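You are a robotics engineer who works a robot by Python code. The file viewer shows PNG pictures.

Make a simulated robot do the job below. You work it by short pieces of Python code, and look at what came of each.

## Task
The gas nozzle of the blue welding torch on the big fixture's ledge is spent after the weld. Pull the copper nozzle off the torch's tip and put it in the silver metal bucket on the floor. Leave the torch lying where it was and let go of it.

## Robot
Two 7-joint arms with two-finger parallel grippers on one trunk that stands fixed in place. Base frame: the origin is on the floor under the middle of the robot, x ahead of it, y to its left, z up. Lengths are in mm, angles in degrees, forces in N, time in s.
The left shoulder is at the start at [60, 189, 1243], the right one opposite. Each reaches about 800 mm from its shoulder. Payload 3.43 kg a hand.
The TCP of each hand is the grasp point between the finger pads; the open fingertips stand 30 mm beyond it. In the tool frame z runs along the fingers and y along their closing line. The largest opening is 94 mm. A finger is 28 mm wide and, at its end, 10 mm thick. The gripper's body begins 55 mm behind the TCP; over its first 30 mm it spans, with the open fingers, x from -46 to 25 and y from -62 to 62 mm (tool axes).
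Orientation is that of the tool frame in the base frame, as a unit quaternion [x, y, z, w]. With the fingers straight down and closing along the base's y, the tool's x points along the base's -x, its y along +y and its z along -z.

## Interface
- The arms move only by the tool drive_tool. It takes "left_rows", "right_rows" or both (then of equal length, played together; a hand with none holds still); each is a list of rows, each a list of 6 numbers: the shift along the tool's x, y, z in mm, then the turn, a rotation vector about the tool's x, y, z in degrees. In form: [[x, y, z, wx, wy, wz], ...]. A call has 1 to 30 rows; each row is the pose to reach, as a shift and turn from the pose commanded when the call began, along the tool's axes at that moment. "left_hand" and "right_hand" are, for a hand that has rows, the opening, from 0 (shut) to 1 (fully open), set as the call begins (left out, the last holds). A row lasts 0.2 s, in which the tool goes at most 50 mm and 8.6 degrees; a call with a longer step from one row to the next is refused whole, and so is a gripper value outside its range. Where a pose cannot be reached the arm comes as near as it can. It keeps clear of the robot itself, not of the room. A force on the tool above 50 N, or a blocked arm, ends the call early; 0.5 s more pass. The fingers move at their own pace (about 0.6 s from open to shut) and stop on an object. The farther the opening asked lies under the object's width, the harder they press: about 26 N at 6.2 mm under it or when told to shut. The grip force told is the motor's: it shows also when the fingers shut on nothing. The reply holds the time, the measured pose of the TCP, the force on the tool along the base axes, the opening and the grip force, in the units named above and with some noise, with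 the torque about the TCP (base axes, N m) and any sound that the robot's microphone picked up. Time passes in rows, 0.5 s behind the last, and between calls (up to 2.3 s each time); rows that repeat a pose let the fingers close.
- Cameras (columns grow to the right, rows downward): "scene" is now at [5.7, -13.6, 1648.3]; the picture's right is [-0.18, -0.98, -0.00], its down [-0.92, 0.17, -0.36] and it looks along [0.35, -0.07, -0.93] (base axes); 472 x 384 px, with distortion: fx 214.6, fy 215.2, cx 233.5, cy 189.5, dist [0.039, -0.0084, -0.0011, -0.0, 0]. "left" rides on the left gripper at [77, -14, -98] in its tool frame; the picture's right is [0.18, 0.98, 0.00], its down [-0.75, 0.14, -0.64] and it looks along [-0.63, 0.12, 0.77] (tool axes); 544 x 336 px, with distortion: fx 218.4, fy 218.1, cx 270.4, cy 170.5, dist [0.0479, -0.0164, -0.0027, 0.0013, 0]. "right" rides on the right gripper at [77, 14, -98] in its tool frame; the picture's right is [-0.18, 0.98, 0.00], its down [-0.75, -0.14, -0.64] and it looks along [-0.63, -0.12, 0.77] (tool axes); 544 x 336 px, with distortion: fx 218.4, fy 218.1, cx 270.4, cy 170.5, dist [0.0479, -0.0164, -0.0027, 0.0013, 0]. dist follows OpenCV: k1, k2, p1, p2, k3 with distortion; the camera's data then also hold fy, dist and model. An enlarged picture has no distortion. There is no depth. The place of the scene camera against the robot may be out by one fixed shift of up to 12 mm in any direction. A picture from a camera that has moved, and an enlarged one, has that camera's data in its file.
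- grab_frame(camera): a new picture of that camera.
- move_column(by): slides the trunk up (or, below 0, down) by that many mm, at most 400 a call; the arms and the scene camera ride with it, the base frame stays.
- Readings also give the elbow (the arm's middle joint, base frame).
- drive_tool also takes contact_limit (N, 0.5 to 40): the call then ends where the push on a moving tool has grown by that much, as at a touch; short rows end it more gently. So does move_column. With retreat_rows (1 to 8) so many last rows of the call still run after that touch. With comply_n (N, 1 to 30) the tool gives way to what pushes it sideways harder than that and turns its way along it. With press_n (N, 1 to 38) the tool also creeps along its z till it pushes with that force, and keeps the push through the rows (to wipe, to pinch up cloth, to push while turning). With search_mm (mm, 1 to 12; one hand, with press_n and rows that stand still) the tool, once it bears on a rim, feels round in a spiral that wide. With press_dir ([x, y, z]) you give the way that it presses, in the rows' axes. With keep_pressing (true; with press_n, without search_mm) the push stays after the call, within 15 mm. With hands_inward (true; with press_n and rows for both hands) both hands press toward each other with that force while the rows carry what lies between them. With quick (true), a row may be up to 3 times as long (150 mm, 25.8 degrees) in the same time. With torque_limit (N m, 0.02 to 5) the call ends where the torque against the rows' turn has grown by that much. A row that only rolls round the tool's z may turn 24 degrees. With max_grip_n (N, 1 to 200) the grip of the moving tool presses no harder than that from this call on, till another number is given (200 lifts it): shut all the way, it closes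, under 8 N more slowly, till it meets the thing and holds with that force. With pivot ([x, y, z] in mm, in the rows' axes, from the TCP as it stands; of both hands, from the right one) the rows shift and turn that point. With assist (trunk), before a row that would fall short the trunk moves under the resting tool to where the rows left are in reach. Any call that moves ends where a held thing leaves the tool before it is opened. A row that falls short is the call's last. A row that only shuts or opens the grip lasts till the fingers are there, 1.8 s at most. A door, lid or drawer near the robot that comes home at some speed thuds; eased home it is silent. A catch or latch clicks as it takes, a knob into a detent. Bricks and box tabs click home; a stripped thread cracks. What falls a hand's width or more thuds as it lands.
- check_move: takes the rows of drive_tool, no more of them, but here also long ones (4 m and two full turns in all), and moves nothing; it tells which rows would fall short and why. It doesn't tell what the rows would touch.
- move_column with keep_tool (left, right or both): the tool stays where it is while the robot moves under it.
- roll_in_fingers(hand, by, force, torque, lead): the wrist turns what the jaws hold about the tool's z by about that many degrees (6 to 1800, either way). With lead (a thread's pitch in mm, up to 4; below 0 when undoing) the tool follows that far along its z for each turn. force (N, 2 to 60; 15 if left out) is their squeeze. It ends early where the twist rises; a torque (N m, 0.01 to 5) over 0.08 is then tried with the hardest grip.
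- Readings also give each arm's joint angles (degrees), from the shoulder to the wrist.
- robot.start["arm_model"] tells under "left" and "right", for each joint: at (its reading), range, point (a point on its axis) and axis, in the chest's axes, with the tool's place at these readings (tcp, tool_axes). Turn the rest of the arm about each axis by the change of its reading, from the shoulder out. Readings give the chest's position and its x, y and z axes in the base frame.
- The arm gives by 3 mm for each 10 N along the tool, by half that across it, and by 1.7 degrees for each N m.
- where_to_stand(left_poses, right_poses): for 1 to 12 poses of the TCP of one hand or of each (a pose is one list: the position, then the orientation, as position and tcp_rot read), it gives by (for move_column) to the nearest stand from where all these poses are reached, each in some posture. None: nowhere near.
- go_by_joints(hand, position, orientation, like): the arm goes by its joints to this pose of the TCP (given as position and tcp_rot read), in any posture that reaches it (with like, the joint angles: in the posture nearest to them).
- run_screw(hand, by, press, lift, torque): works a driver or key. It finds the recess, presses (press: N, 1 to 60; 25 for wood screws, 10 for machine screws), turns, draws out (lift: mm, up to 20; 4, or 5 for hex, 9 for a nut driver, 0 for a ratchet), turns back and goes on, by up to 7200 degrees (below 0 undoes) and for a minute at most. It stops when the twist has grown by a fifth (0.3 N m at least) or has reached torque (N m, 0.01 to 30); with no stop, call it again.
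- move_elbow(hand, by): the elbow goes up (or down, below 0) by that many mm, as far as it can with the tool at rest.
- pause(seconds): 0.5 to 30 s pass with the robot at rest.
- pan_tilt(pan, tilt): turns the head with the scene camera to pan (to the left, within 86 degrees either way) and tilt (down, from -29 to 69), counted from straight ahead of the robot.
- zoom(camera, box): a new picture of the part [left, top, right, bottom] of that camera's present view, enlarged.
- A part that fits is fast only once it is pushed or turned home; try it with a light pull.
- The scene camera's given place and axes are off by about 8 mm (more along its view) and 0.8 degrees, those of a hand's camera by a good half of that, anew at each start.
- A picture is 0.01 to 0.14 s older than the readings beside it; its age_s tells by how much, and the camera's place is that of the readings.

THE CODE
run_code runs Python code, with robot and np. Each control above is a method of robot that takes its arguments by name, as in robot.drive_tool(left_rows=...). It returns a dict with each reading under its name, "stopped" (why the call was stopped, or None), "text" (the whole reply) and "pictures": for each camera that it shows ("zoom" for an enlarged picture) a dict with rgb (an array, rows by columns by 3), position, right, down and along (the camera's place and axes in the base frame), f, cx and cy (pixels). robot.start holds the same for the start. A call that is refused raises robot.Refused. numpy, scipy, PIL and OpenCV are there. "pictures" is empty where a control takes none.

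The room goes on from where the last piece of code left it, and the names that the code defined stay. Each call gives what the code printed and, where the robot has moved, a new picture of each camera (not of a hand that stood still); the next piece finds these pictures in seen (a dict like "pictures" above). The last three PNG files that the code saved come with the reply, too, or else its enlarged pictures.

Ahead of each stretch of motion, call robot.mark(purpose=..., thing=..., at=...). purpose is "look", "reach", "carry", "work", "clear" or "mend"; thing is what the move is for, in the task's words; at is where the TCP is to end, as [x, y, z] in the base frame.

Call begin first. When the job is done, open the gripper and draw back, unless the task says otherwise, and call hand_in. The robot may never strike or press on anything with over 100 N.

Request:
begin()

```text
The code runs in /workdir/runs/start0.
time: 0.0
left_position: [447.3, 15.9, 1019.5]
left_tcp_rot: [0.0, 1.0, 0.001, 0.0]
left_ft_force: [0.0, -0.3, -0.3]
left_ft_torque: [-0.02, 0.0, 0.0]
left_grip_width: 94.0
left_finger_force: 0.0
left_joint angles: [-24.1, 37.1, 18.0, 91.3, 0.0, 33.6, 24.1]
left_elbow: [283.4, 90.6, 1429.4]
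right_position: [378.5, -410.7, 1059.5]
right_tcp_rot: [0.0, 1.0, 0.001, 0.0]
right_ft_force: [-1.4, -0.1, -0.4]
right_ft_torque: [-0.02, 0.01, 0.0]
right_grip_width: 94.1
right_finger_force: 0.0
right_joint angles: [34.8, 19.8, 31.8, 92.3, 0.0, 36.0, -34.9]
right_elbow: [222.3, -303.8, 1463.6]
trunk travel left (down, up): [-815.0, 175.0]
chest position: [2.5, 0.2, 1241.8]
chest axes: [[1.0, 0.0, -0.0017], [0.0, 1.0, 0.0012], [0.0017, -0.0012, 1.0]]
head pan, tilt: [-10.5, 68.8]
at 0 s; pictures: scene, right, left
```

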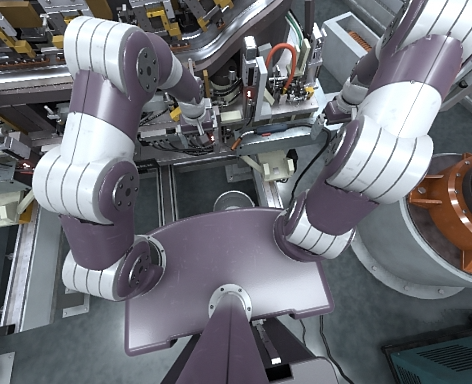

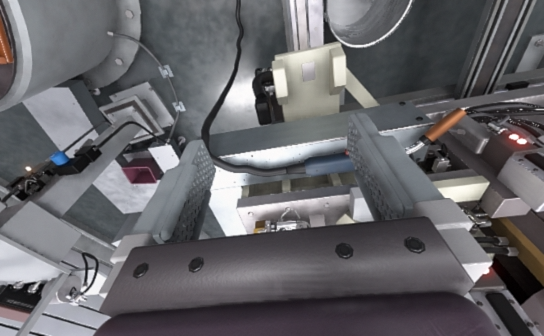

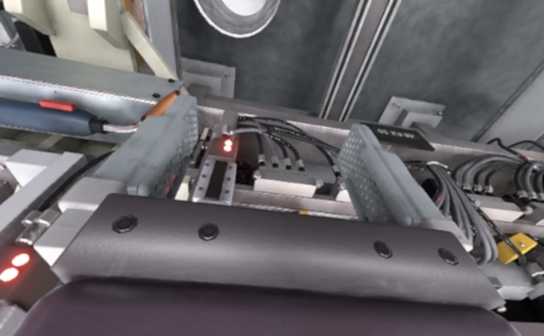

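```python
from PIL import Image
import cv2
print(robot.start.keys())
for k,p in robot.start['pictures'].items():
    print(k,{a:b for a,b in p.items() if a!='rgb'})
z1=robot.zoom(camera='scene',box=[210,100,330,190])
print(z1['text'])
z2=robot.zoom(camera='right',box=[280,80,500,210])
z3=robot.zoom(camera='left',box=[0,50,220,180])
print(robot.start['arm_model'])
```

```text
dict_keys(['stopped', 'text', 'time', 'left_position', 'left_tcp_rot', 'left_ft_force', 'left_ft_torque', 'left_grip_width', 'left_finger_force', 'left_joint angles', 'left_elbow', 'right_position', 'right_tcp_rot', 'right_ft_force', 'right_ft_torque', 'right_grip_width', 'right_finger_force', 'right_joint angles', 'right_elbow', 'trunk travel left (down, up)', 'chest position', 'chest axes', 'head pan, tilt', 'pictures', 'arm_model'])
scene {'position': array([   5.7,  -13.6, 1648.3]), 'right': array([-1.826e-01, -9.832e-01, -9.000e-04]), 'down': array([-0.917 ,  0.1706, -0.3606]), 'along': array([ 0.3547, -0.0651, -0.9327]), 'f': 214.6, 'cx': 233.5, 'cy': 189.5, 'fy': 215.2, 'dist': array([ 0.039 , -0.0084, -0.0011, -0.    ,  0.    ]), 'model': 'radial', 'age_s': 0.024}
right {'position': array([ 302.7, -396. , 1157.7]), 'right': array([1.840e-01, 9.829e-01, 2.000e-04]), 'down': array([ 0.7546, -0.1414,  0.6408]), 'along': array([ 0.6298, -0.1177, -0.7678]), 'f': 218.4, 'cx': 270.4, 'cy': 170.5, 'fy': 218.1, 'dist': array([ 0.0479, -0.0164, -0.0027,  0.0013,  0.    ]), 'model': 'radial', 'age_s': 0.022}
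left {'position': array([ 3.7220e+02, -2.0000e-01,  1.1177e+03]), 'right': array([-1.835e-01,  9.830e-01, -6.000e-04]), 'down': array([0.7547, 0.1413, 0.6407]), 'along': array([ 0.6299,  0.1172, -0.7678]), 'f': 218.4, 'cx': 270.4, 'cy': 170.5, 'fy': 218.1, 'dist': array([ 0.0479, -0.0164, -0.0027,  0.0013,  0.    ]), 'model': 'radial', 'age_s': 0.045}
3.96 times; it has an f, cx and cy of its own
{'left': {'at': [-24.06, 37.07, 17.97, 91.32, -0.01, 33.6, 24.07], 'range': [[-129.0, 129.0], [-18.0, 155.0], [-26.0, 95.0], [2.0, 147.0], [-164.0, 164.0], [-115.0, 55.0], [-172.0, 172.0]], 'point': [[58.1, 190.2, -99.7], [57.9, 190.3, 0.3], [145.1, 151.4, 127.1], [281.9, 90.4, 190.0], [352.2, 59.0, 137.3], [445.5, 17.3, -15.6], [445.6, 17.2, -85.6]], 'axis': [[-0.0017, 0.0012, 1.0], [0.4077, 0.9131, -0.0004], [0.4077, 0.9131, -0.0004], [0.4077, 0.9131, -0.0004], [-0.5072, 0.2268, 0.8314], [0.4079, 0.913, -0.0003], [-0.0022, 0.0013, 1.0]], 'slides': [False, False, False, False, False, False, False], 'tcp': [445.9, 17.0, -220.6], 'tool_axes': [[-1.0, 0.0, -0.0022], [0.0, 1.0, -0.0013], [0.0022, -0.0013, -1.0]]}, 'right': {'at': [34.84, 19.84, 31.82, 92.28, 0.01, 36.03, -34.86], 'range': [[-129.0, 129.0], [-18.0, 155.0], [-26.0, 95.0], [2.0, 147.0], [-164.0, 164.0], [-115.0, 55.0], [-172.0, 172.0]], 'point': [[58.1, -187.5, -99.3], [57.9, -187.4, 0.7], [101.9, -218.0, 150.2], [221.6, -301.3, 221.8], [286.6, -346.5, 172.4], [375.7, -408.5, 23.9], [375.8, -408.6, -46.1]], 'axis': [[0.0017, -0.0012, -1.0], [0.5713, 0.8208, 0.0], [0.5713, 0.8208, 0.0], [0.5713, 0.8208, 0.0], [0.4846, -0.3373, -0.8071], [0.5714, 0.8207, 0.0001], [0.0023, -0.0014, -1.0]], 'slides': [False, False, False, False, False, False, False], 'tcp': [376.1, -408.8, -181.1], 'tool_axes': [[-1.0, -0.0002, -0.0023],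 [-0.0002, 1.0, -0.0014], [0.0023, -0.0014, -1.0]]}}
at 0 s; pictures: 002_zoom.png, 003_zoom.png, 004_zoom.png
```

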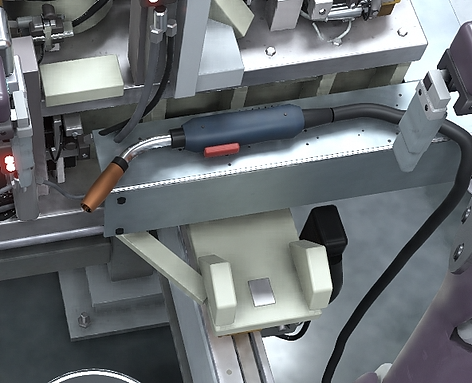

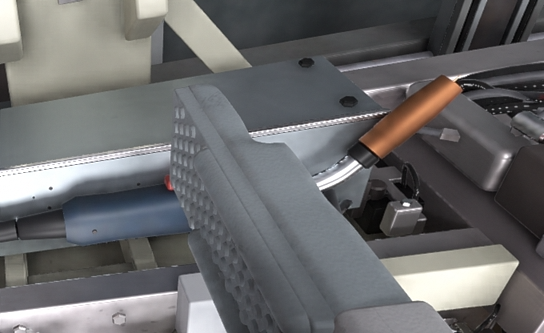

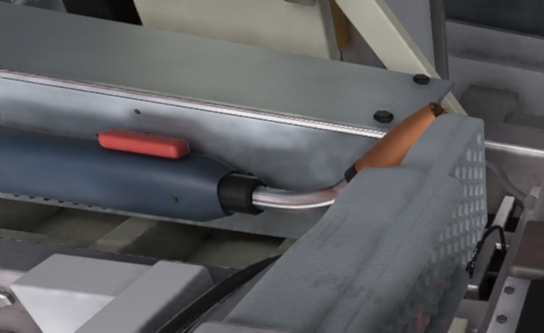

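```python
from scipy.spatial.transform import Rotation as R
np.set_printoptions(precision=3,suppress=True)
def ray(p,u,v):
    fy=p.get('fy',p['f'])
    if p.get('dist') is not None:
        K=np.array([[p['f'],0,p['cx']],[0,fy,p['cy']],[0,0,1]])
        x,y=cv2.undistortPoints(np.array([[[u,v]]],float),K,np.array(p['dist'],float))[0,0]
    else:
        x,y=(u-p['cx'])/p['f'],(v-p['cy'])/fy
    d=x*np.array(p['right'])+y*np.array(p['down'])+np.array(p['along'])
    return np.array(p['position'],float),d/np.linalg.norm(d)
def proj(p,X):
    X=np.atleast_2d(X).astype(float)-p['position']
    c=np.stack([X@p['right'],X@p['down'],X@p['along']],1)
    fy=p.get('fy',p['f'])
    K=np.array([[p['f'],0,p['cx']],[0,fy,p['cy']],[0,0,1]])
    d=p.get('dist'); d=np.zeros(5) if d is None else np.array(d,float)
    return cv2.projectPoints(c,np.zeros(3),np.zeros(3),K,d)[0][:,0]
def tri(*obs):
    A=np.zeros((3,3));b=np.zeros(3);rs=[]
    for p,u,v in obs:
        o,d=ray(p,u,v);M=np.eye(3)-np.outer(d,d);A+=M;b+=M@o;rs.append((o,M))
    X=np.linalg.solve(A,b)
    return X,[round(float(np.linalg.norm(M@(X-o))),1) for o,M in rs]
def atz(p,u,v,z):
    o,d=ray(p,u,v);return o+d*(z-o[2])/d[2]
def zoom(cam,box,name=None,s=2):
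    p=robot.zoom(camera=cam,box=box)['pictures']['zoom']
    if name: save(p,name,s)
    return p
def save(p,name,s=2):
    im=Image.fromarray(p['rgb']); im.resize((im.width*s,im.height*s),Image.LANCZOS).save(name)
Z1=z1['pictures']['zoom'];Z2=z2['pictures']['zoom'];Z3=z3['pictures']['zoom']
print({a:b for a,b in Z1.items() if a!='rgb'})
print('bolt1',tri((Z1,121,201),(Z2,348,102),(Z3,384,117)))
print('bolt2',tri((Z1,119,231),(Z2,306,63),(Z3,421,79)))
print('tip',tri((Z1,88,207),(Z2,453,84),(Z3,438,108)))
print('base',tri((Z1,115,168),(Z2,370,148),(Z3,360,170)))
print('trigger',tri((Z1,205,153),(Z3,186,149)),tri((Z1,239,148),(Z3,101,140)))
S1=zoom('scene',[220,115,295,176],'a.png')
S2=zoom('scene',[170,130,310,244],'b.png')
S3=zoom('scene',[160,20,360,183],'c.png')
```

```text
{'position': array([   5.7,  -13.6, 1648.3]), 'right': array([-0.183, -0.983, -0.001]), 'down': array([-0.917,  0.171, -0.361]), 'along': array([ 0.355, -0.065, -0.933]), 'f': 849.5, 'cx': 92.9, 'cy': 365.3, 'age_s': 0.024}
bolt1 (array([ 543.923, -152.376,  767.489]), [5.4, 5.3, 5.2])
bolt2 (array([ 543.16 , -152.326,  697.304]), [5.9, 5.4, 5.7])
tip (array([ 519.757, -107.358,  801.884]), [4.7, 6.5, 7.5])
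base (array([ 562.218, -151.197,  807.284]), [8.6, 4.7, 7.3])
trigger (array([ 557.349, -247.845,  816.387]), [0.8, 0.8]) (array([ 555.17 , -286.976,  821.741]), [0.8, 0.8])
at 0 s; pictures: a.png, b.png, c.png
```

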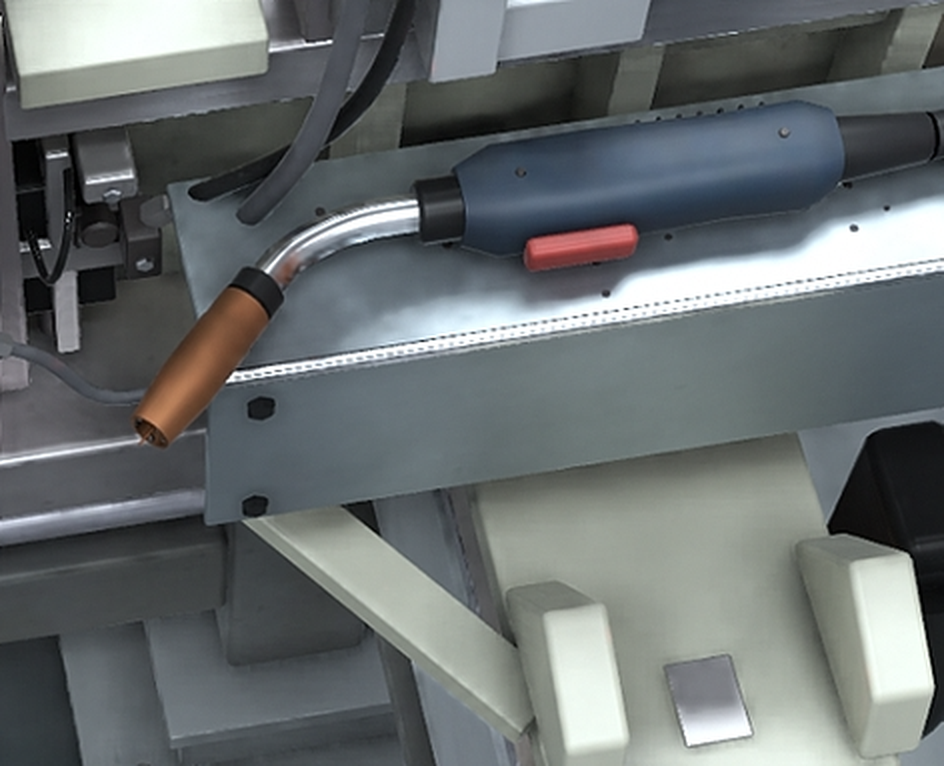

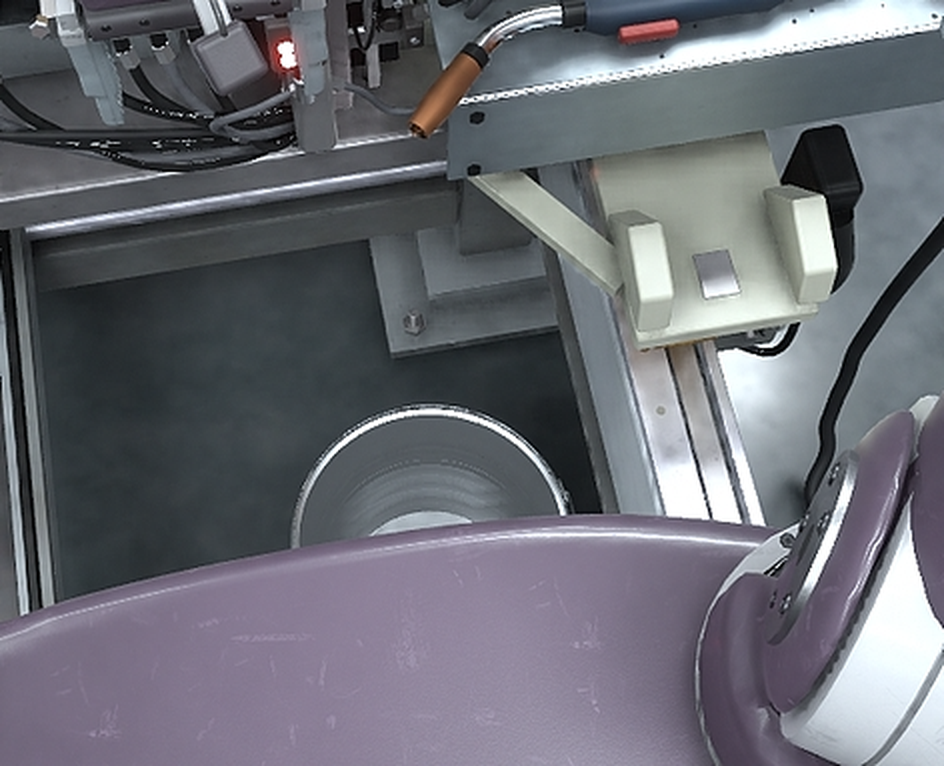

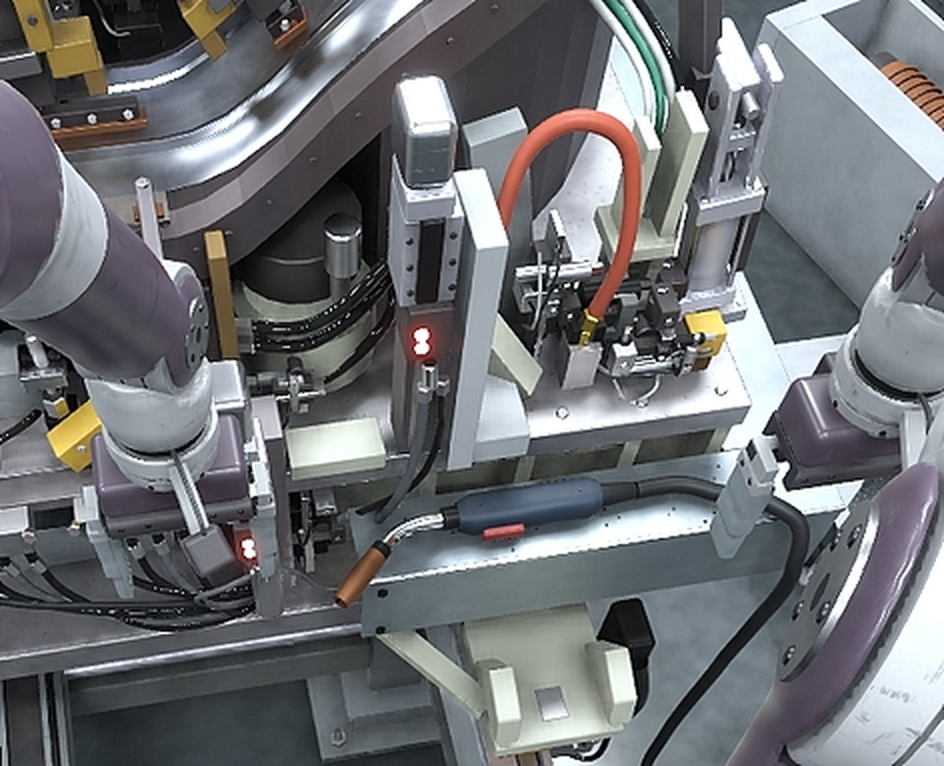

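```python
R1=zoom('right',[380,90,490,158],'a.png')
L1=zoom('left',[90,70,200,138],'b.png')
R2=zoom('right',[270,130,380,198],'c.png')
```

```text
at 0 s; pictures: a.png, b.png, c.png
```

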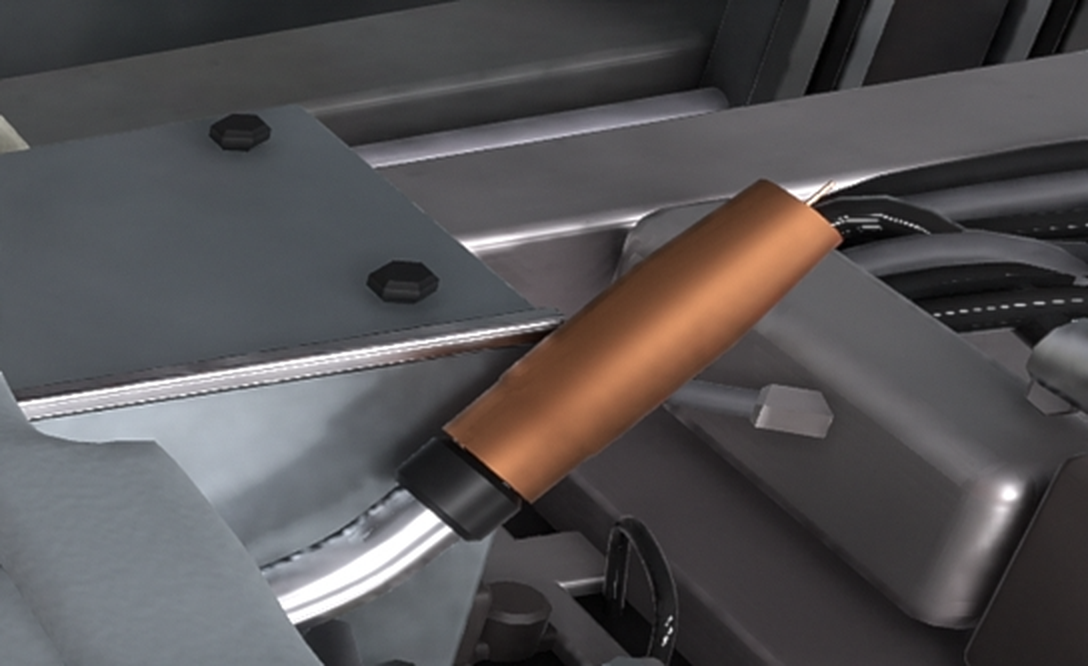

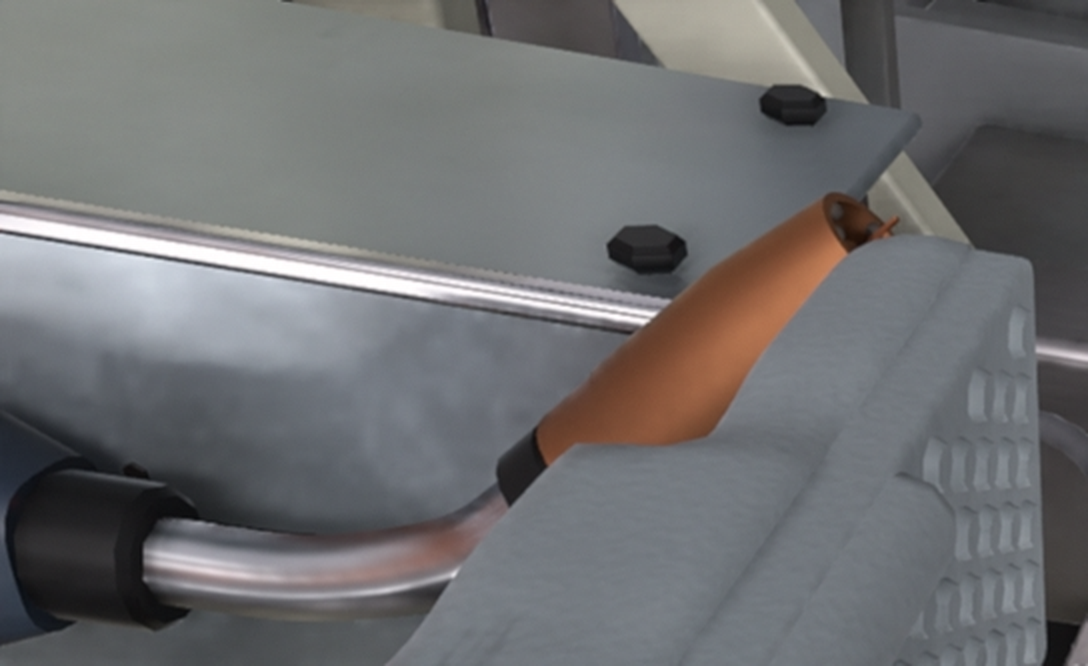

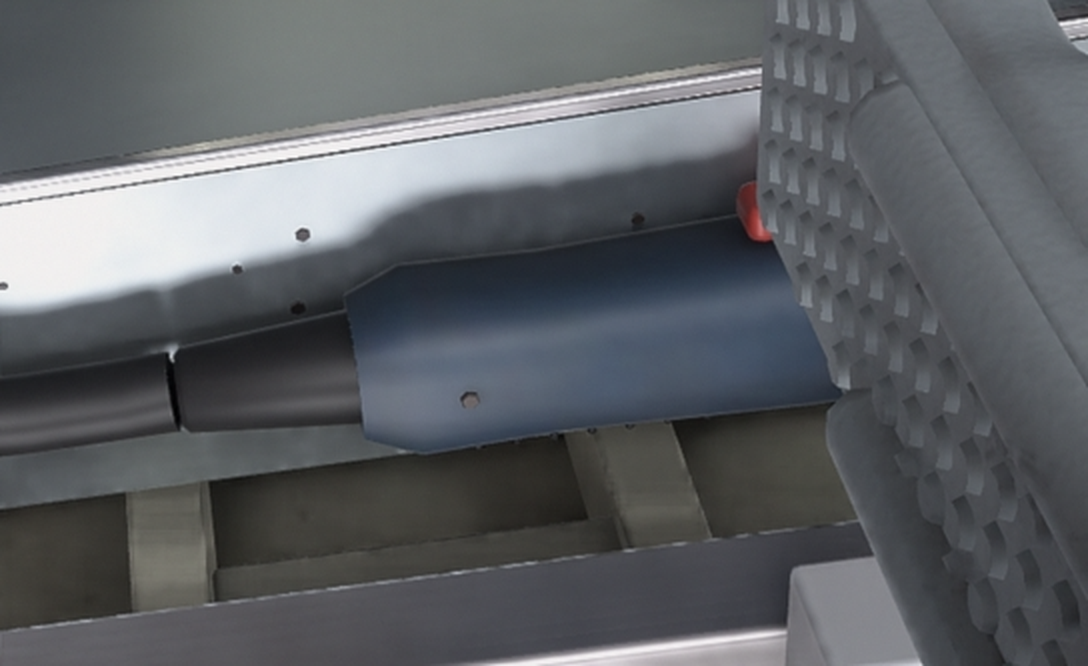

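```python
L2=zoom('left',[0,80,120,154],'a.png')
L3=zoom('left',[170,0,300,80],'b.png')
R3=zoom('right',[305,0,435,80],'c.png')
```

```text
at 0 s; pictures: a.png, b.png, c.png
```

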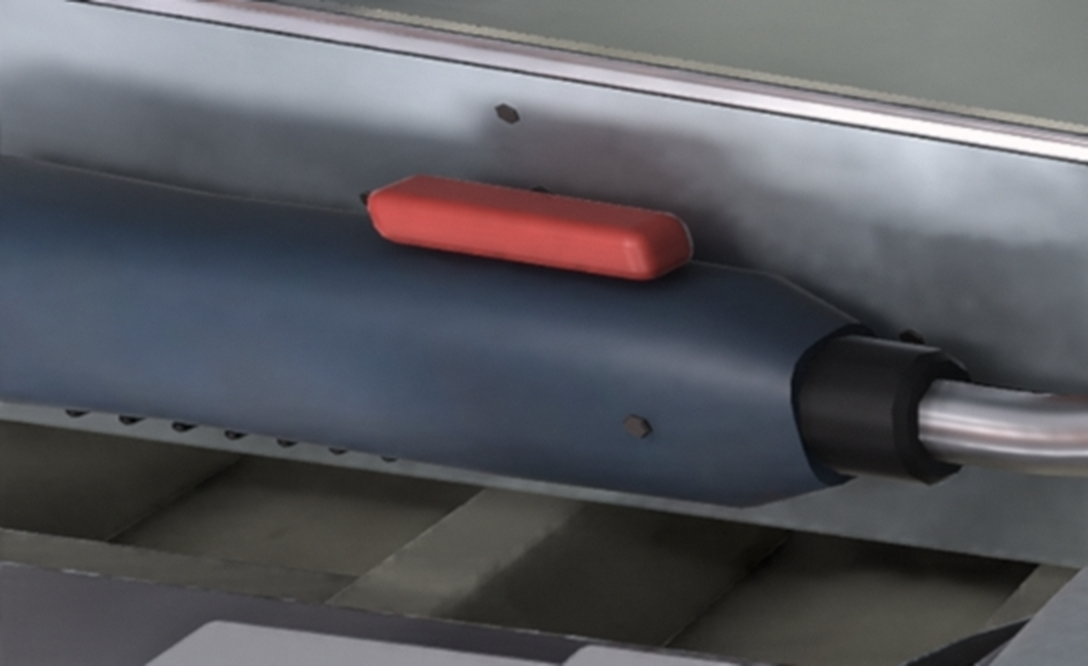

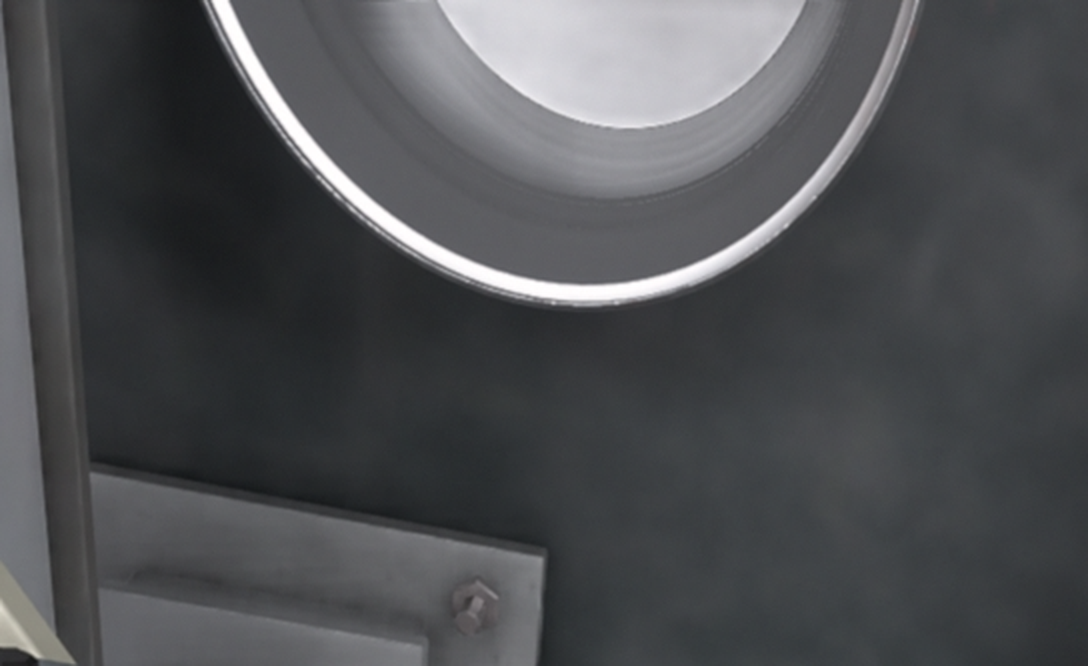

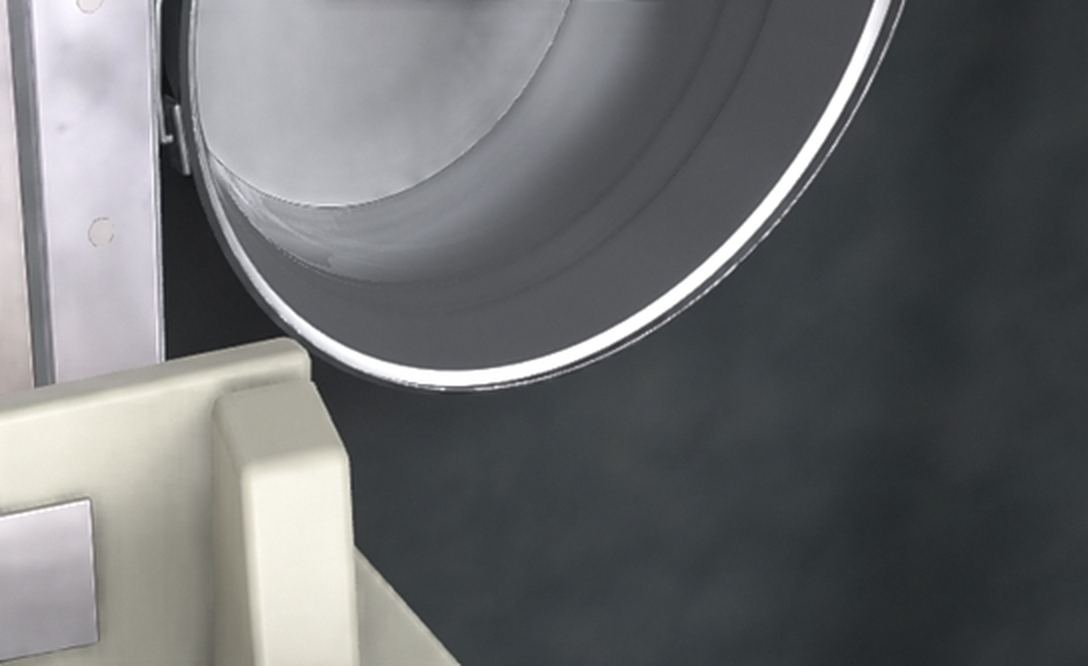

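```python
from scipy.optimize import least_squares
h=lambda u,v,s=2:((u+.5)/s-.5,(v+.5)/s-.5)
for p in (S1,S2,S3,Z1): p['cam']='scene'
for p in (R1,R2,R3,Z2): p['cam']='right'
for p in (L1,L2,L3,Z3): p['cam']='left'
OBS={'bolt1':[(S1,261,407),(R1,402,281),(L1,647,248)],
'bolt2':[(S1,255,505),(R1,240,131),(L1,793,104)],
'wire':[(S1,141,443),(R1,832,183),(L1,898,218)],
'corner':[(S1,206,524),(R1,303,106),(L1,918,115)],
'scrF':[(S1,521,173),(L2,637,426)],
'scrB':[(S1,784,132),(R2,470,399)],
'spA':[(S1,606,293),(L2,507,113)],
'spB':[(S1,854,228),(R2,303,234)],
'spC':[(S1,887,208),(R2,237,269)],
'spD':[(S1,668,237),(R2,638,218),(L2,366,199)],
'fb':[(S2,414,322),(L3,474,605)],
'fc':[(S2,391,355),(L3,547,551)],
'nbase':[(S1,251,298),(R1,487,466)],
'ntip':[(S1,151,431),(R1,802,210),(L1,857,224)],
'neck0':[(S1,419,214),(L2,930,418)],
}
CAL={c:np.zeros(6) for c in ('scene','left','right')}
def cor(p,cal=None):
    c=(cal or CAL)[p['cam']]
    M=np.stack([p['right'],p['down'],p['along']],1)
    M2=M@R.from_rotvec(np.radians(c[3:])).as_matrix()
    q=dict(p);q['position']=p['position']+M@c[:3];q['right'],q['down'],q['along']=M2.T
    return q
def bundle(OBS,verbose=True):
    names=list(OBS)
    X0=[tri(*[(p,*h(u,v)) for p,u,v in OBS[n]])[0] for n in names]
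    sig={'scene':np.array([7,7,9,.5,.5,.5]),'left':np.array([2.5,2.5,3.5,.3,.3,.3]),'right':np.array([2.5,2.5,3.5,.3,.3,.3])}
    def res(x):
        cal={c:x[6*i:6*i+6] for i,c in enumerate(sig)}
        r=[cal[c]/sig[c] for c in sig]
        cache={}
        for j,n in enumerate(names):
            X=x[18+3*j:21+3*j]
            for p,u,v in OBS[n]:
                if id(p) not in cache: cache[id(p)]=cor(p,cal)
                r.append((proj(cache[id(p)],X)[0]-h(u,v))/(p['f']*0.0012))
        return np.concatenate(r)
    s=least_squares(res,np.r_[np.zeros(18),np.ravel(X0)],loss='soft_l1')
    for i,c in enumerate(sig): CAL[c]=s.x[6*i:6*i+6]
    P={n:s.x[18+3*j:21+3*j] for j,n in enumerate(names)}
    if verbose:
        print(CAL)
        for n in names: print(n,P[n].round(1),T(*OBS[n])[1])
    return P
def T(*obs): return tri(*[(cor(p),*h(u,v)) for p,u,v in obs])
def AZ(p,u,v,z): return atz(cor(p),*h(u,v),z)
_zoom=zoom
def zoom(cam,box,name=None,s=2):
    p=robot.zoom(camera=cam,box=box)['pictures']['zoom'];p['cam']=cam
    if name: save(p,name,s)
    return p
P=bundle(OBS)
S4=zoom('scene',[170,85,260,158],'a.png')
R4=zoom('right',[364,80,544,260],'b.png')
L4=zoom('left',[150,80,330,220],'c.png')
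```

```text
{'scene': array([ 2.006,  2.714,  2.891,  0.186,  0.315, -0.369]), 'left': array([-0.499,  3.843,  3.   ,  0.042,  0.074,  0.277]), 'right': array([-0.149, -2.411, -3.548,  0.038,  0.097, -0.409])}
bolt1 [ 541.8 -153.3  769.3] [0.1, 0.2, 0.0]
bolt2 [ 541.4 -153.3  698.4] [0.1, 0.2, 0.2]
wire [ 516.1 -102.6  799.7] [0.3, 0.1, 0.2]
corner [ 544.  -134.1  686.1] [0.5, 0.2, 0.3]
scrF [ 589.2 -257.   824.9] [0.2, 0.2]
scrB [ 587.7 -355.4  826.9] [0.3, 0.3]
spA [ 554.8 -286.1  790.7] [0.1, 0.1]
spB [ 564.7 -383.8  794.1] [0.0, 0.0]
spC [ 571.1 -398.3  794.4] [0.0, 0.0]
spD [ 574.4 -314.5  792. ] [0.1, 0.1, 0.1]
fb [ 719.  -138.2   44.7] [0.4, 0.4]
fc [ 691.  -103.6   20.2] [0.4, 0.4]
nbase [ 561.4 -152.   807.3] [1.5, 1.5]
ntip [ 518.1 -108.1  801.9] [0.7, 0.7, 1.2]
neck0 [ 589.8 -220.4  809.1] [0.5, 0.5]
at 0 s; pictures: a.png, b.png, c.png
```

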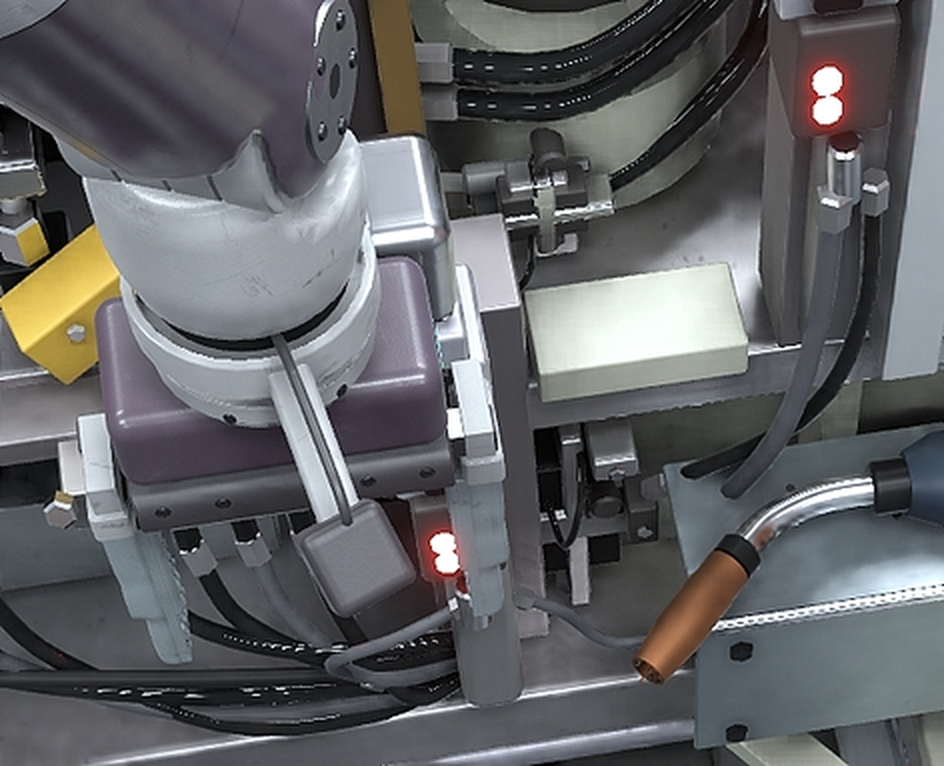

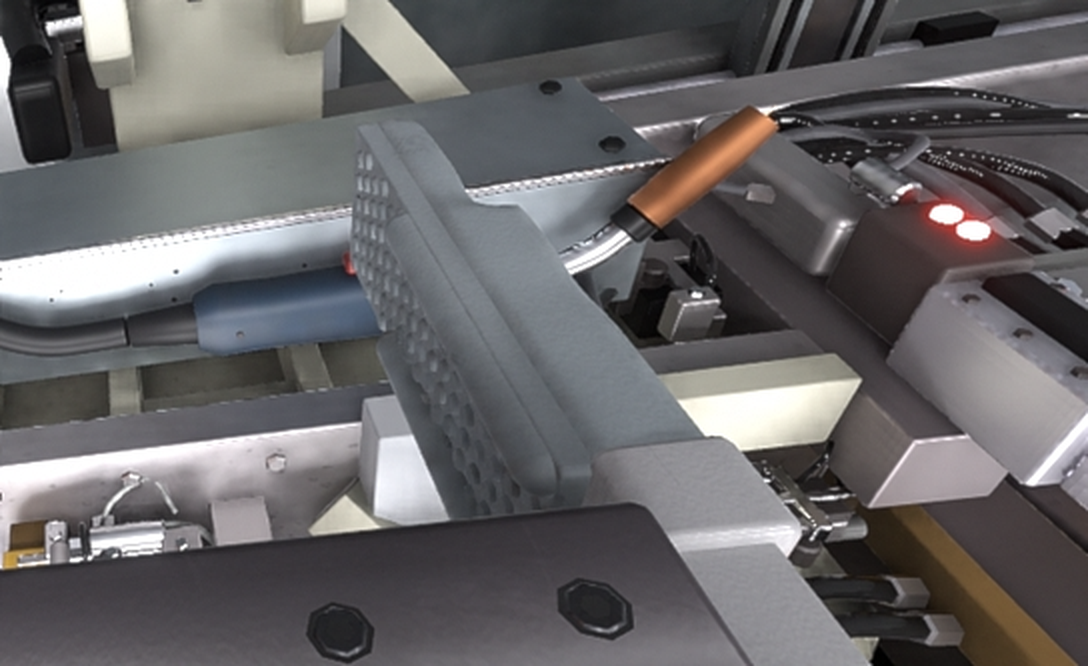

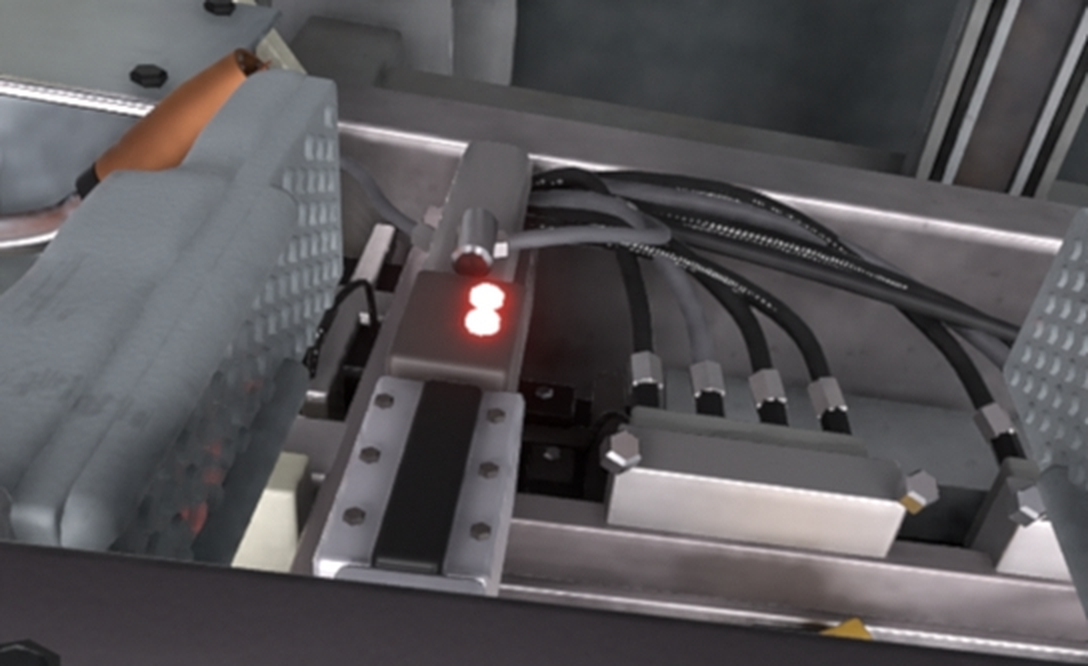

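```python
print('LED up',T((S4,443,545),(R4,972,231),(L4,482,321)))
print('LED lo',T((S4,446,562),(R4,946,214),(L4,486,297)))
print('post top front right',T((S4,518,305),(R4,916,441)))
print('post top back right',T((S4,499,215),(R4,869,504)))
print('cream front left',T((S4,541,373),(R4,861,378)))
print('plug',T((S4,524,598),(R4,759,192),(L4,424,236)))
print('plug2',T((S4,454,604),(L4,501,249)))
# bucket rim
rim=[(S2,[(297,530),(310,480),(345,437),(390,414),(430,410),(480,420),(530,452),(562,500)]),
     (L3,[(220,10),(270,105),(350,195),(450,262),(580,294),(700,272),(800,205),(870,110),(910,10)]),
     (R3,[(192,100),(215,210),(280,310),(370,366),(460,378),(560,358),(680,295),(780,190),(850,70),(878,10)])]
def rr(x):
    return [np.hypot(*(AZ(p,u,v,x[2])[:2]-x[:2]))-x[3] for p,l in rim for u,v in l]
s=least_squares(rr,[400,-80,280,130]);print('rim',s.x,np.round(s.fun,1));BK=s.x
bot=[(L3,[(440,5),(500,80),(560,115),(630,128),(700,112),(770,58),(803,5)]),(R3,[(215,160),(270,197),(330,207),(420,182),(510,105),(566,10)])]
s=least_squares(lambda x:[np.hypot(*(AZ(p,u,v,x[2])[:2]-x[:2]))-x[3] for p,l in bot for u,v in l],[400,-80,10,100]);print('bottom',s.x,np.round(s.fun,1))
print('cream bracket corner',T((S2,640,345),(R3,296,342)))
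print('cream pad',T((S2,702,299),(R3,91,498)),T((S2,693,255),(R3,98,642)))
print('cream horn',T((S2,640,302),(R3,345,458)))
S5=zoom('scene',[225,30,335,145],'a.png')
L5=zoom('left',[0,110,160,336],'b.png')
R5=zoom('right',[180,120,400,256],'c.png')
```

```text
LED up (array([569.74 , -28.58 , 842.963]), [0.7, 0.1, 0.6])
LED lo (array([569.808, -29.037, 829.304]), [0.8, 0.5, 0.8])
post top front right (array([630.505, -73.2  , 909.374]), [0.3, 0.3])
post top back right (array([677.711, -72.535, 908.157]), [0.8, 0.8])
cream front left (array([619.504, -79.462, 879.305]), [0.6, 0.6])
plug (array([591.738, -61.822, 761.357]), [0.1, 0.3, 0.3])
plug2 (array([572.629, -29.32 , 793.916]), [0.2, 0.2])
rim [391.21  -96.886 261.292 133.321] [-0.8  0.7  1.7  1.6 -0.5 -1.4 -0.1  2.8  0.9  1.7  0.8  0.4  0.4  0.8
  1.2  1.   0.7 -1.7 -1.  -1.2 -1.2 -1.6 -1.6  0.2 -1.  -2.1 -0.8]
bottom [389.712 -97.798  20.908 101.107] [ 0.3  1.6  1.1  0.7  0.4  0.3 -0.2 -0.7 -0.9 -1.2 -1.1 -0.8  0.5]
cream bracket corner (array([ 419.85 , -265.875,  601.944]), [0.7, 0.7])
cream pad (array([ 446.921, -321.751,  608.589]), [0.5, 0.5]) (array([ 483.493, -322.555,  614.202]), [0.6, 0.6])
cream horn (array([ 438.062, -263.613,  645.225]), [1.4, 1.4])
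at 0 s; pictures: a.png, b.png, c.png
```

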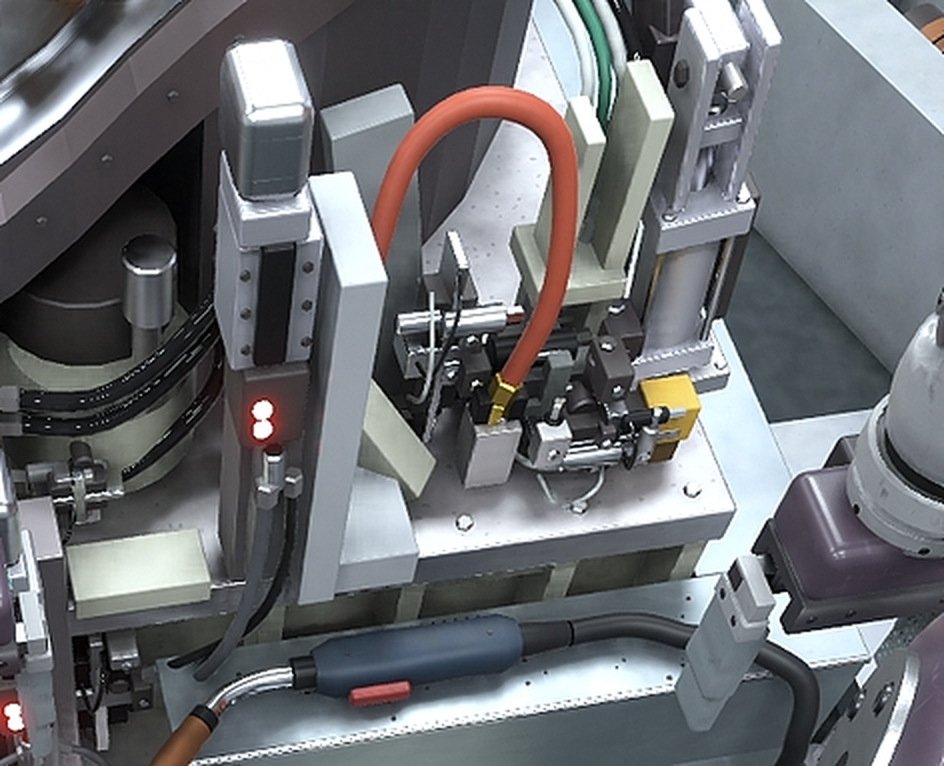

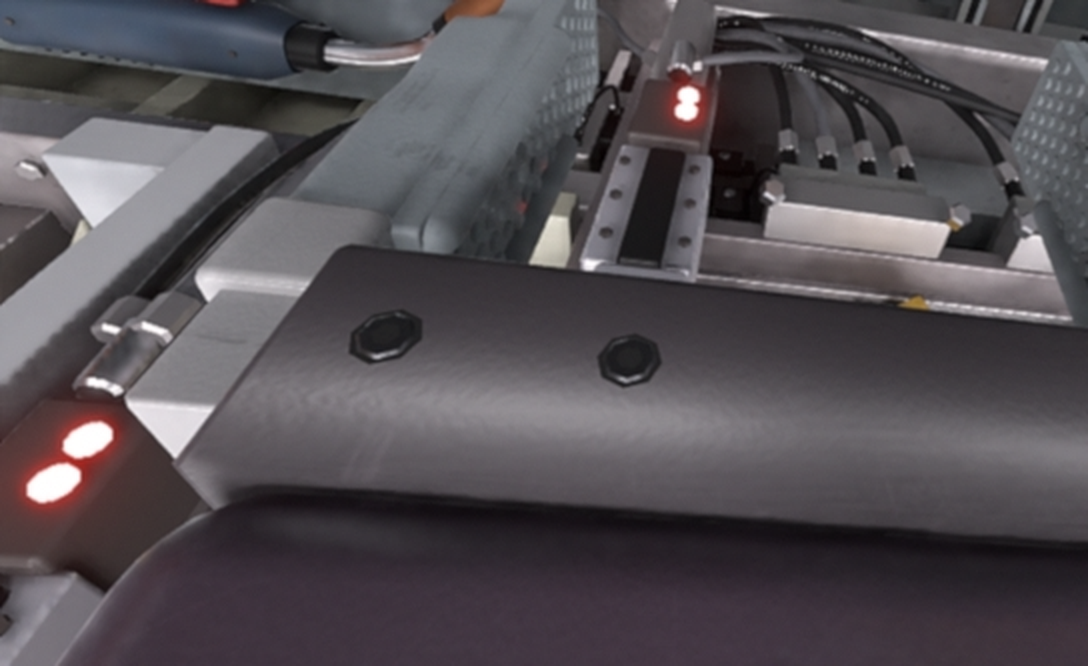

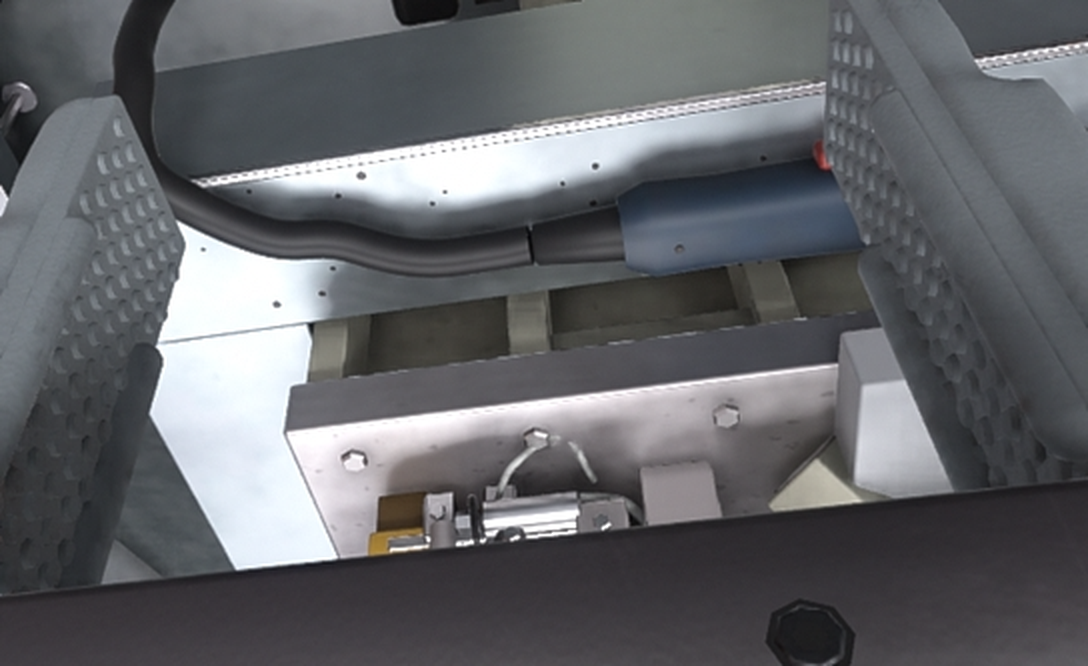

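```python
print('LED R up',T((S5,262,410),(L5,54,482)))
print('plate corner top',T((S5,734,510),(R5,286,432)),'bottom',T((S5,724,538),(R5,291,387)))
print('bolts',T((S5,464,521),(R5,726,416)),T((S5,692,489),(R5,354,460)))
print('foot top',T((S5,418,553),(R5,862,383),(L5,45,155)),'foot bottom',T((S5,412,581),(R5,842,333),(L5,95,118)))
print('post bottom',T((S5,301,604),(L5,266,130)),T((S5,333,600),(L5,214,126)))
def AX(p,u,v,x):
    o,d=ray(cor(p),*h(u,v));return o+d*(x-o[0])/d[0]
xp=T((S5,333,600),(L5,214,126))[0][0]
print('post top',AX(S5,387,281,xp),AX(S5,343,285,xp))
print('hose block',T((S5,466,488),(R5,708,462)))
xh=T((S5,466,488),(R5,708,462))[0][0]
print('hose',AX(S5,563,230,xh+15),AX(S5,500,100,xh+15))
print('ledge back',AZ(S5,700,577,792),AZ(S5,160,660,790),AZ(R5,310,323,792))
print('ledge front',AZ(S1,600,322,790),AZ(S1,240,378,790))
# handle outline
for u,v1,v2 in [(495,143,257),(580,130,248),(660,121,229),(720,113,217),(800,101,209)]:
    a,b=AZ(S1,u-6,v1,810),AZ(S1,u+6,v2,810);print('handle',a,b,(a+b)/2,np.linalg.norm(a-b))
print('trigger',T((S1,526,256),(L2,680,250)),T((S1,638,240),(L2,375,207),(R2,742,210)))
print('tail',T((S1,935,137),(R2,173,392)))
# nozzle cylinder from outlines
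edges=[(S1,[(228,287),(196,325),(181,345),(268,320),(237,367),(222,389)]),(R1,[(445,426),(530,351),(615,282),(535,499),(620,437),(700,375)]),(L1,[(545,420),(630,340),(700,277),(720,420)])]
def cyl(x):
    a=np.array([x[0],-150,x[1]]);b=np.array([x[2],-108,x[3]]);e=(b-a)/np.linalg.norm(b-a);r=[]
    for p,l in edges:
        for u,v in l[:6 if p is not L1 else 3]:
            o,d=ray(cor(p),*h(u,v));n=np.cross(d,e);n/=np.linalg.norm(n);r.append(abs((o-a)@n)-x[4])
    w=P['wire']-a;r+=list(w-(w@e)*e)
    return r
s=least_squares(cyl,[560,806,519,801,11]);print(s.x,np.round(s.fun,1))
x=s.x;a=np.array([x[0],-150,x[1]]);b=np.array([x[2],-108,x[3]]);e=(b-a)/np.linalg.norm(b-a);print(e,np.degrees(np.arctan2(e[1],e[0])))
```

```text
LED R up (array([ 610.623, -188.096, 1025.336]), [0.5, 0.5])
plate corner top (array([ 628.247, -526.909,  863.97 ]), [0.9, 0.9]) bottom (array([ 621.659, -525.144,  844.793]), [0.9, 0.9])
bolts (array([ 649.632, -345.31 ,  864.75 ]), [1.1, 1.1]) (array([ 646.995, -501.997,  867.653]), [1.2, 1.2])
foot top (array([ 610.595, -299.933,  889.202]), [0.2, 0.8, 0.7]) foot bottom (array([ 609.964, -300.191,  862.859]), [0.4, 0.3, 0.1])
post bottom (array([ 605.194, -225.021,  861.408]), [0.7, 0.7]) (array([ 603.483, -245.518,  864.265]), [0.1, 0.1])
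post top [ 603.483 -243.988 1105.859] [ 603.483 -221.341 1106.865]
hose block (array([ 676.074, -353.476,  865.915]), [0.7, 0.7])
hose [ 691.074 -376.597 1046.055] [ 691.074 -320.88  1127.903]
ledge back [ 632.808 -531.57   792.   ] [ 631.116 -136.45   790.   ] [ 633.451 -525.182  792.   ]
ledge front [ 543.323 -281.201  790.   ] [ 542.814 -144.846  790.   ]
handle [ 614.578 -252.636  810.   ] [ 564.36  -245.794  810.   ] [ 589.469 -249.215  810.   ] 50.68178931093802
handle [ 614.803 -285.304  810.   ] [ 562.758 -277.442  810.   ] [ 588.781 -281.373  810.   ] 52.63533242585512
handle [ 613.581 -315.834  810.   ] [ 565.747 -308.456  810.   ] [ 589.664 -312.145  810.   ] 48.4002691506142
handle [ 613.217 -338.943  810.   ] [ 567.034 -331.599  810.   ] [ 590.126 -335.271  810.   ] 46.762594245910876
handle [ 613.323 -370.022  810.   ] [ 565.319 -361.676  810.   ] [ 589.321 -365.849  810.   ] 48.72382842933788
trigger (array([ 568.333, -257.115,  802.45 ]), [0.1, 0.1]) (array([ 564.715, -297.727,  807.996]), [0.5, 1.0, 0.6])
tail (array([ 583.916, -414.824,  816.267]), [0.1, 0.1])
[562.827 804.464 520.807 800.341  10.387] [-1.  -0.2 -0.3 -1.   0.4  0.9 -0.1  0.4  0.1 -0.2  0.6  0.9 -0.7 -0.1
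  0.2  0.3  0.3 -0.1]
[-0.706  0.705 -0.069] 135.01395262897066
at 0 s; pictures: none, as the robot has not moved
```

```python
last=robot.start
def pose(hd,r=None):
    r=r or last
    return np.array(r[hd+'_position'],float),R.from_quat(r[hd+'_tcp_rot'])
p0,r0=pose('right')
def intool(p,u,v,ax,val):
    o,d=ray(cor(p),*h(u,v));o=r0.inv().apply(o-p0);d=r0.inv().apply(d);return (o+d*(val-o[ax])/d[ax]).round(1)
print('inner',[intool(R4,u,v,1,47) for u,v in [(358,125),(352,250),(385,330),(395,215),(535,495)]])
for xx in (8,14): print(xx,[intool(R4,u,v,0,xx) for u,v in [(358,125),(418,122),(470,203),(540,208),(705,438),(590,470)]])
p0,r0=pose('left')
print('scene left finger',[intool(S4,u,v,0,12) for u,v in [(191,659),(165,663),(146,620),(131,617),(92,540),(88,515),(122,512),(165,540)]])
print('plate edge',AZ(S5,420,558,864),AZ(S5,734,510,864),AZ(R5,835,366,864),AZ(R5,286,432,864))
print('plate low',AX(S5,420,586,627),AX(R5,835,317,627))
def frame(z,x):
    z=np.array(z,float);z/=np.linalg.norm(z);x=np.array(x,float);x-=z*(x@z);x/=np.linalg.norm(x)
    return R.from_matrix(np.stack([x,np.cross(z,x),z],1))
def torows(hd,poses,base=None):
    p,r=base or pose(hd)
    return [list(map(float,np.r_[r.inv().apply(q-p),(r.inv()*s).as_rotvec(degrees=True)])) for q,s in poses]
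def path(a,b,n,via=None,rend=1.0):
    out=[];w=(a[1].inv()*b[1]).as_rotvec()
    for i in range(1,n+1):
        t=i/n;s=0.5*t+0.5*(3*t*t-2*t**3)
        q=a[0]+(b[0]-a[0])*s if via is None else (1-s)**2*a[0]+2*s*(1-s)*np.array(via)+s*s*b[0]
        out.append((q,a[1]*R.from_rotvec(w*min(1,s/rend))))
    return out
th=np.radians(18)
RR=frame([np.sin(th),0,-np.cos(th)],[0,-1,0])
HC=np.array([589,-343,811.]);GR=HC-RR.apply([0,0,22]);PR=GR-RR.apply([0,0,90])
NC=a+e*38
tl=np.radians(15);dn=np.array([0,0,-1.]);dn-=e*(dn@e);dn/=np.linalg.norm(dn)
RL=frame(dn*np.cos(tl)-e*np.sin(tl),e)
GL=NC-RL.apply([0,0,12]);PL=GL-RL.apply([0,0,90])
print(GR,PR,NC,GL,PL)
print(robot.check_move(right_rows=torows('right',[(PR,RR),(GR,RR)]),left_rows=torows('left',[(PL,RL),(GL,RL)]))['text'])
print(robot.where_to_stand(left_poses=[[400,-105,55]+list(frame([0,0,-1],[-.707,.707,0]).as_quat())])['text'])
S6=zoom('scene',[240,100,472,290],'a.png')
R6=zoom('right',[60,0,360,185],'b.png')
```

```text
inner [array([20.8, 47. , 10.8]), array([-1. , 47. , 10.6]), array([-2.5, 47. , -7.8]), array([17.1, 47. , -7.7]), array([ 13.8,  47. , -50.9])]
8 [array([ 8. , 53.8, 34.7]), array([ 8. , 63.3, 32.4]), array([ 8. , 62.3,  5.8]), array([ 8. , 70.5,  2. ]), array([  8. ,  68.1, -42. ]), array([  8. ,  56. , -44.4])]
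14 [array([14. , 50.6, 23.5]), array([14. , 59.3, 21.4]), array([14. , 58.4, -3. ]), array([14. , 65.9, -6.5]), array([ 14. ,  63.7, -46.8]), array([ 14. ,  52.6, -49. ])]
scene left finger [array([12. , 48. , 29.5]), array([12. , 56.8, 29.6]), array([12. , 57.8,  3.5]), array([12. , 62. ,  0.6]), array([ 12. ,  64.8, -42.2]), array([ 12. ,  63.2, -54.5]), array([ 12. ,  53.2, -53.6]), array([ 12. ,  43.6, -37. ])]
plate edge [ 626.778 -309.857  864.   ] [ 629.127 -527.873  864.   ] [ 626.55  -302.201  864.   ] [ 627.102 -526.054  864.   ]
plate low [ 627.    -315.096  834.911] [ 627.    -295.01   836.902]
[ 582.202 -343.     831.923] [ 554.39  -343.     917.518] [ 536.015 -123.201  801.833] [ 533.256 -120.443  813.181] [512.563 -99.76  898.293]
every row is in reach
by: -800.0
at 0 s; pictures: scene, a.png, b.png
```

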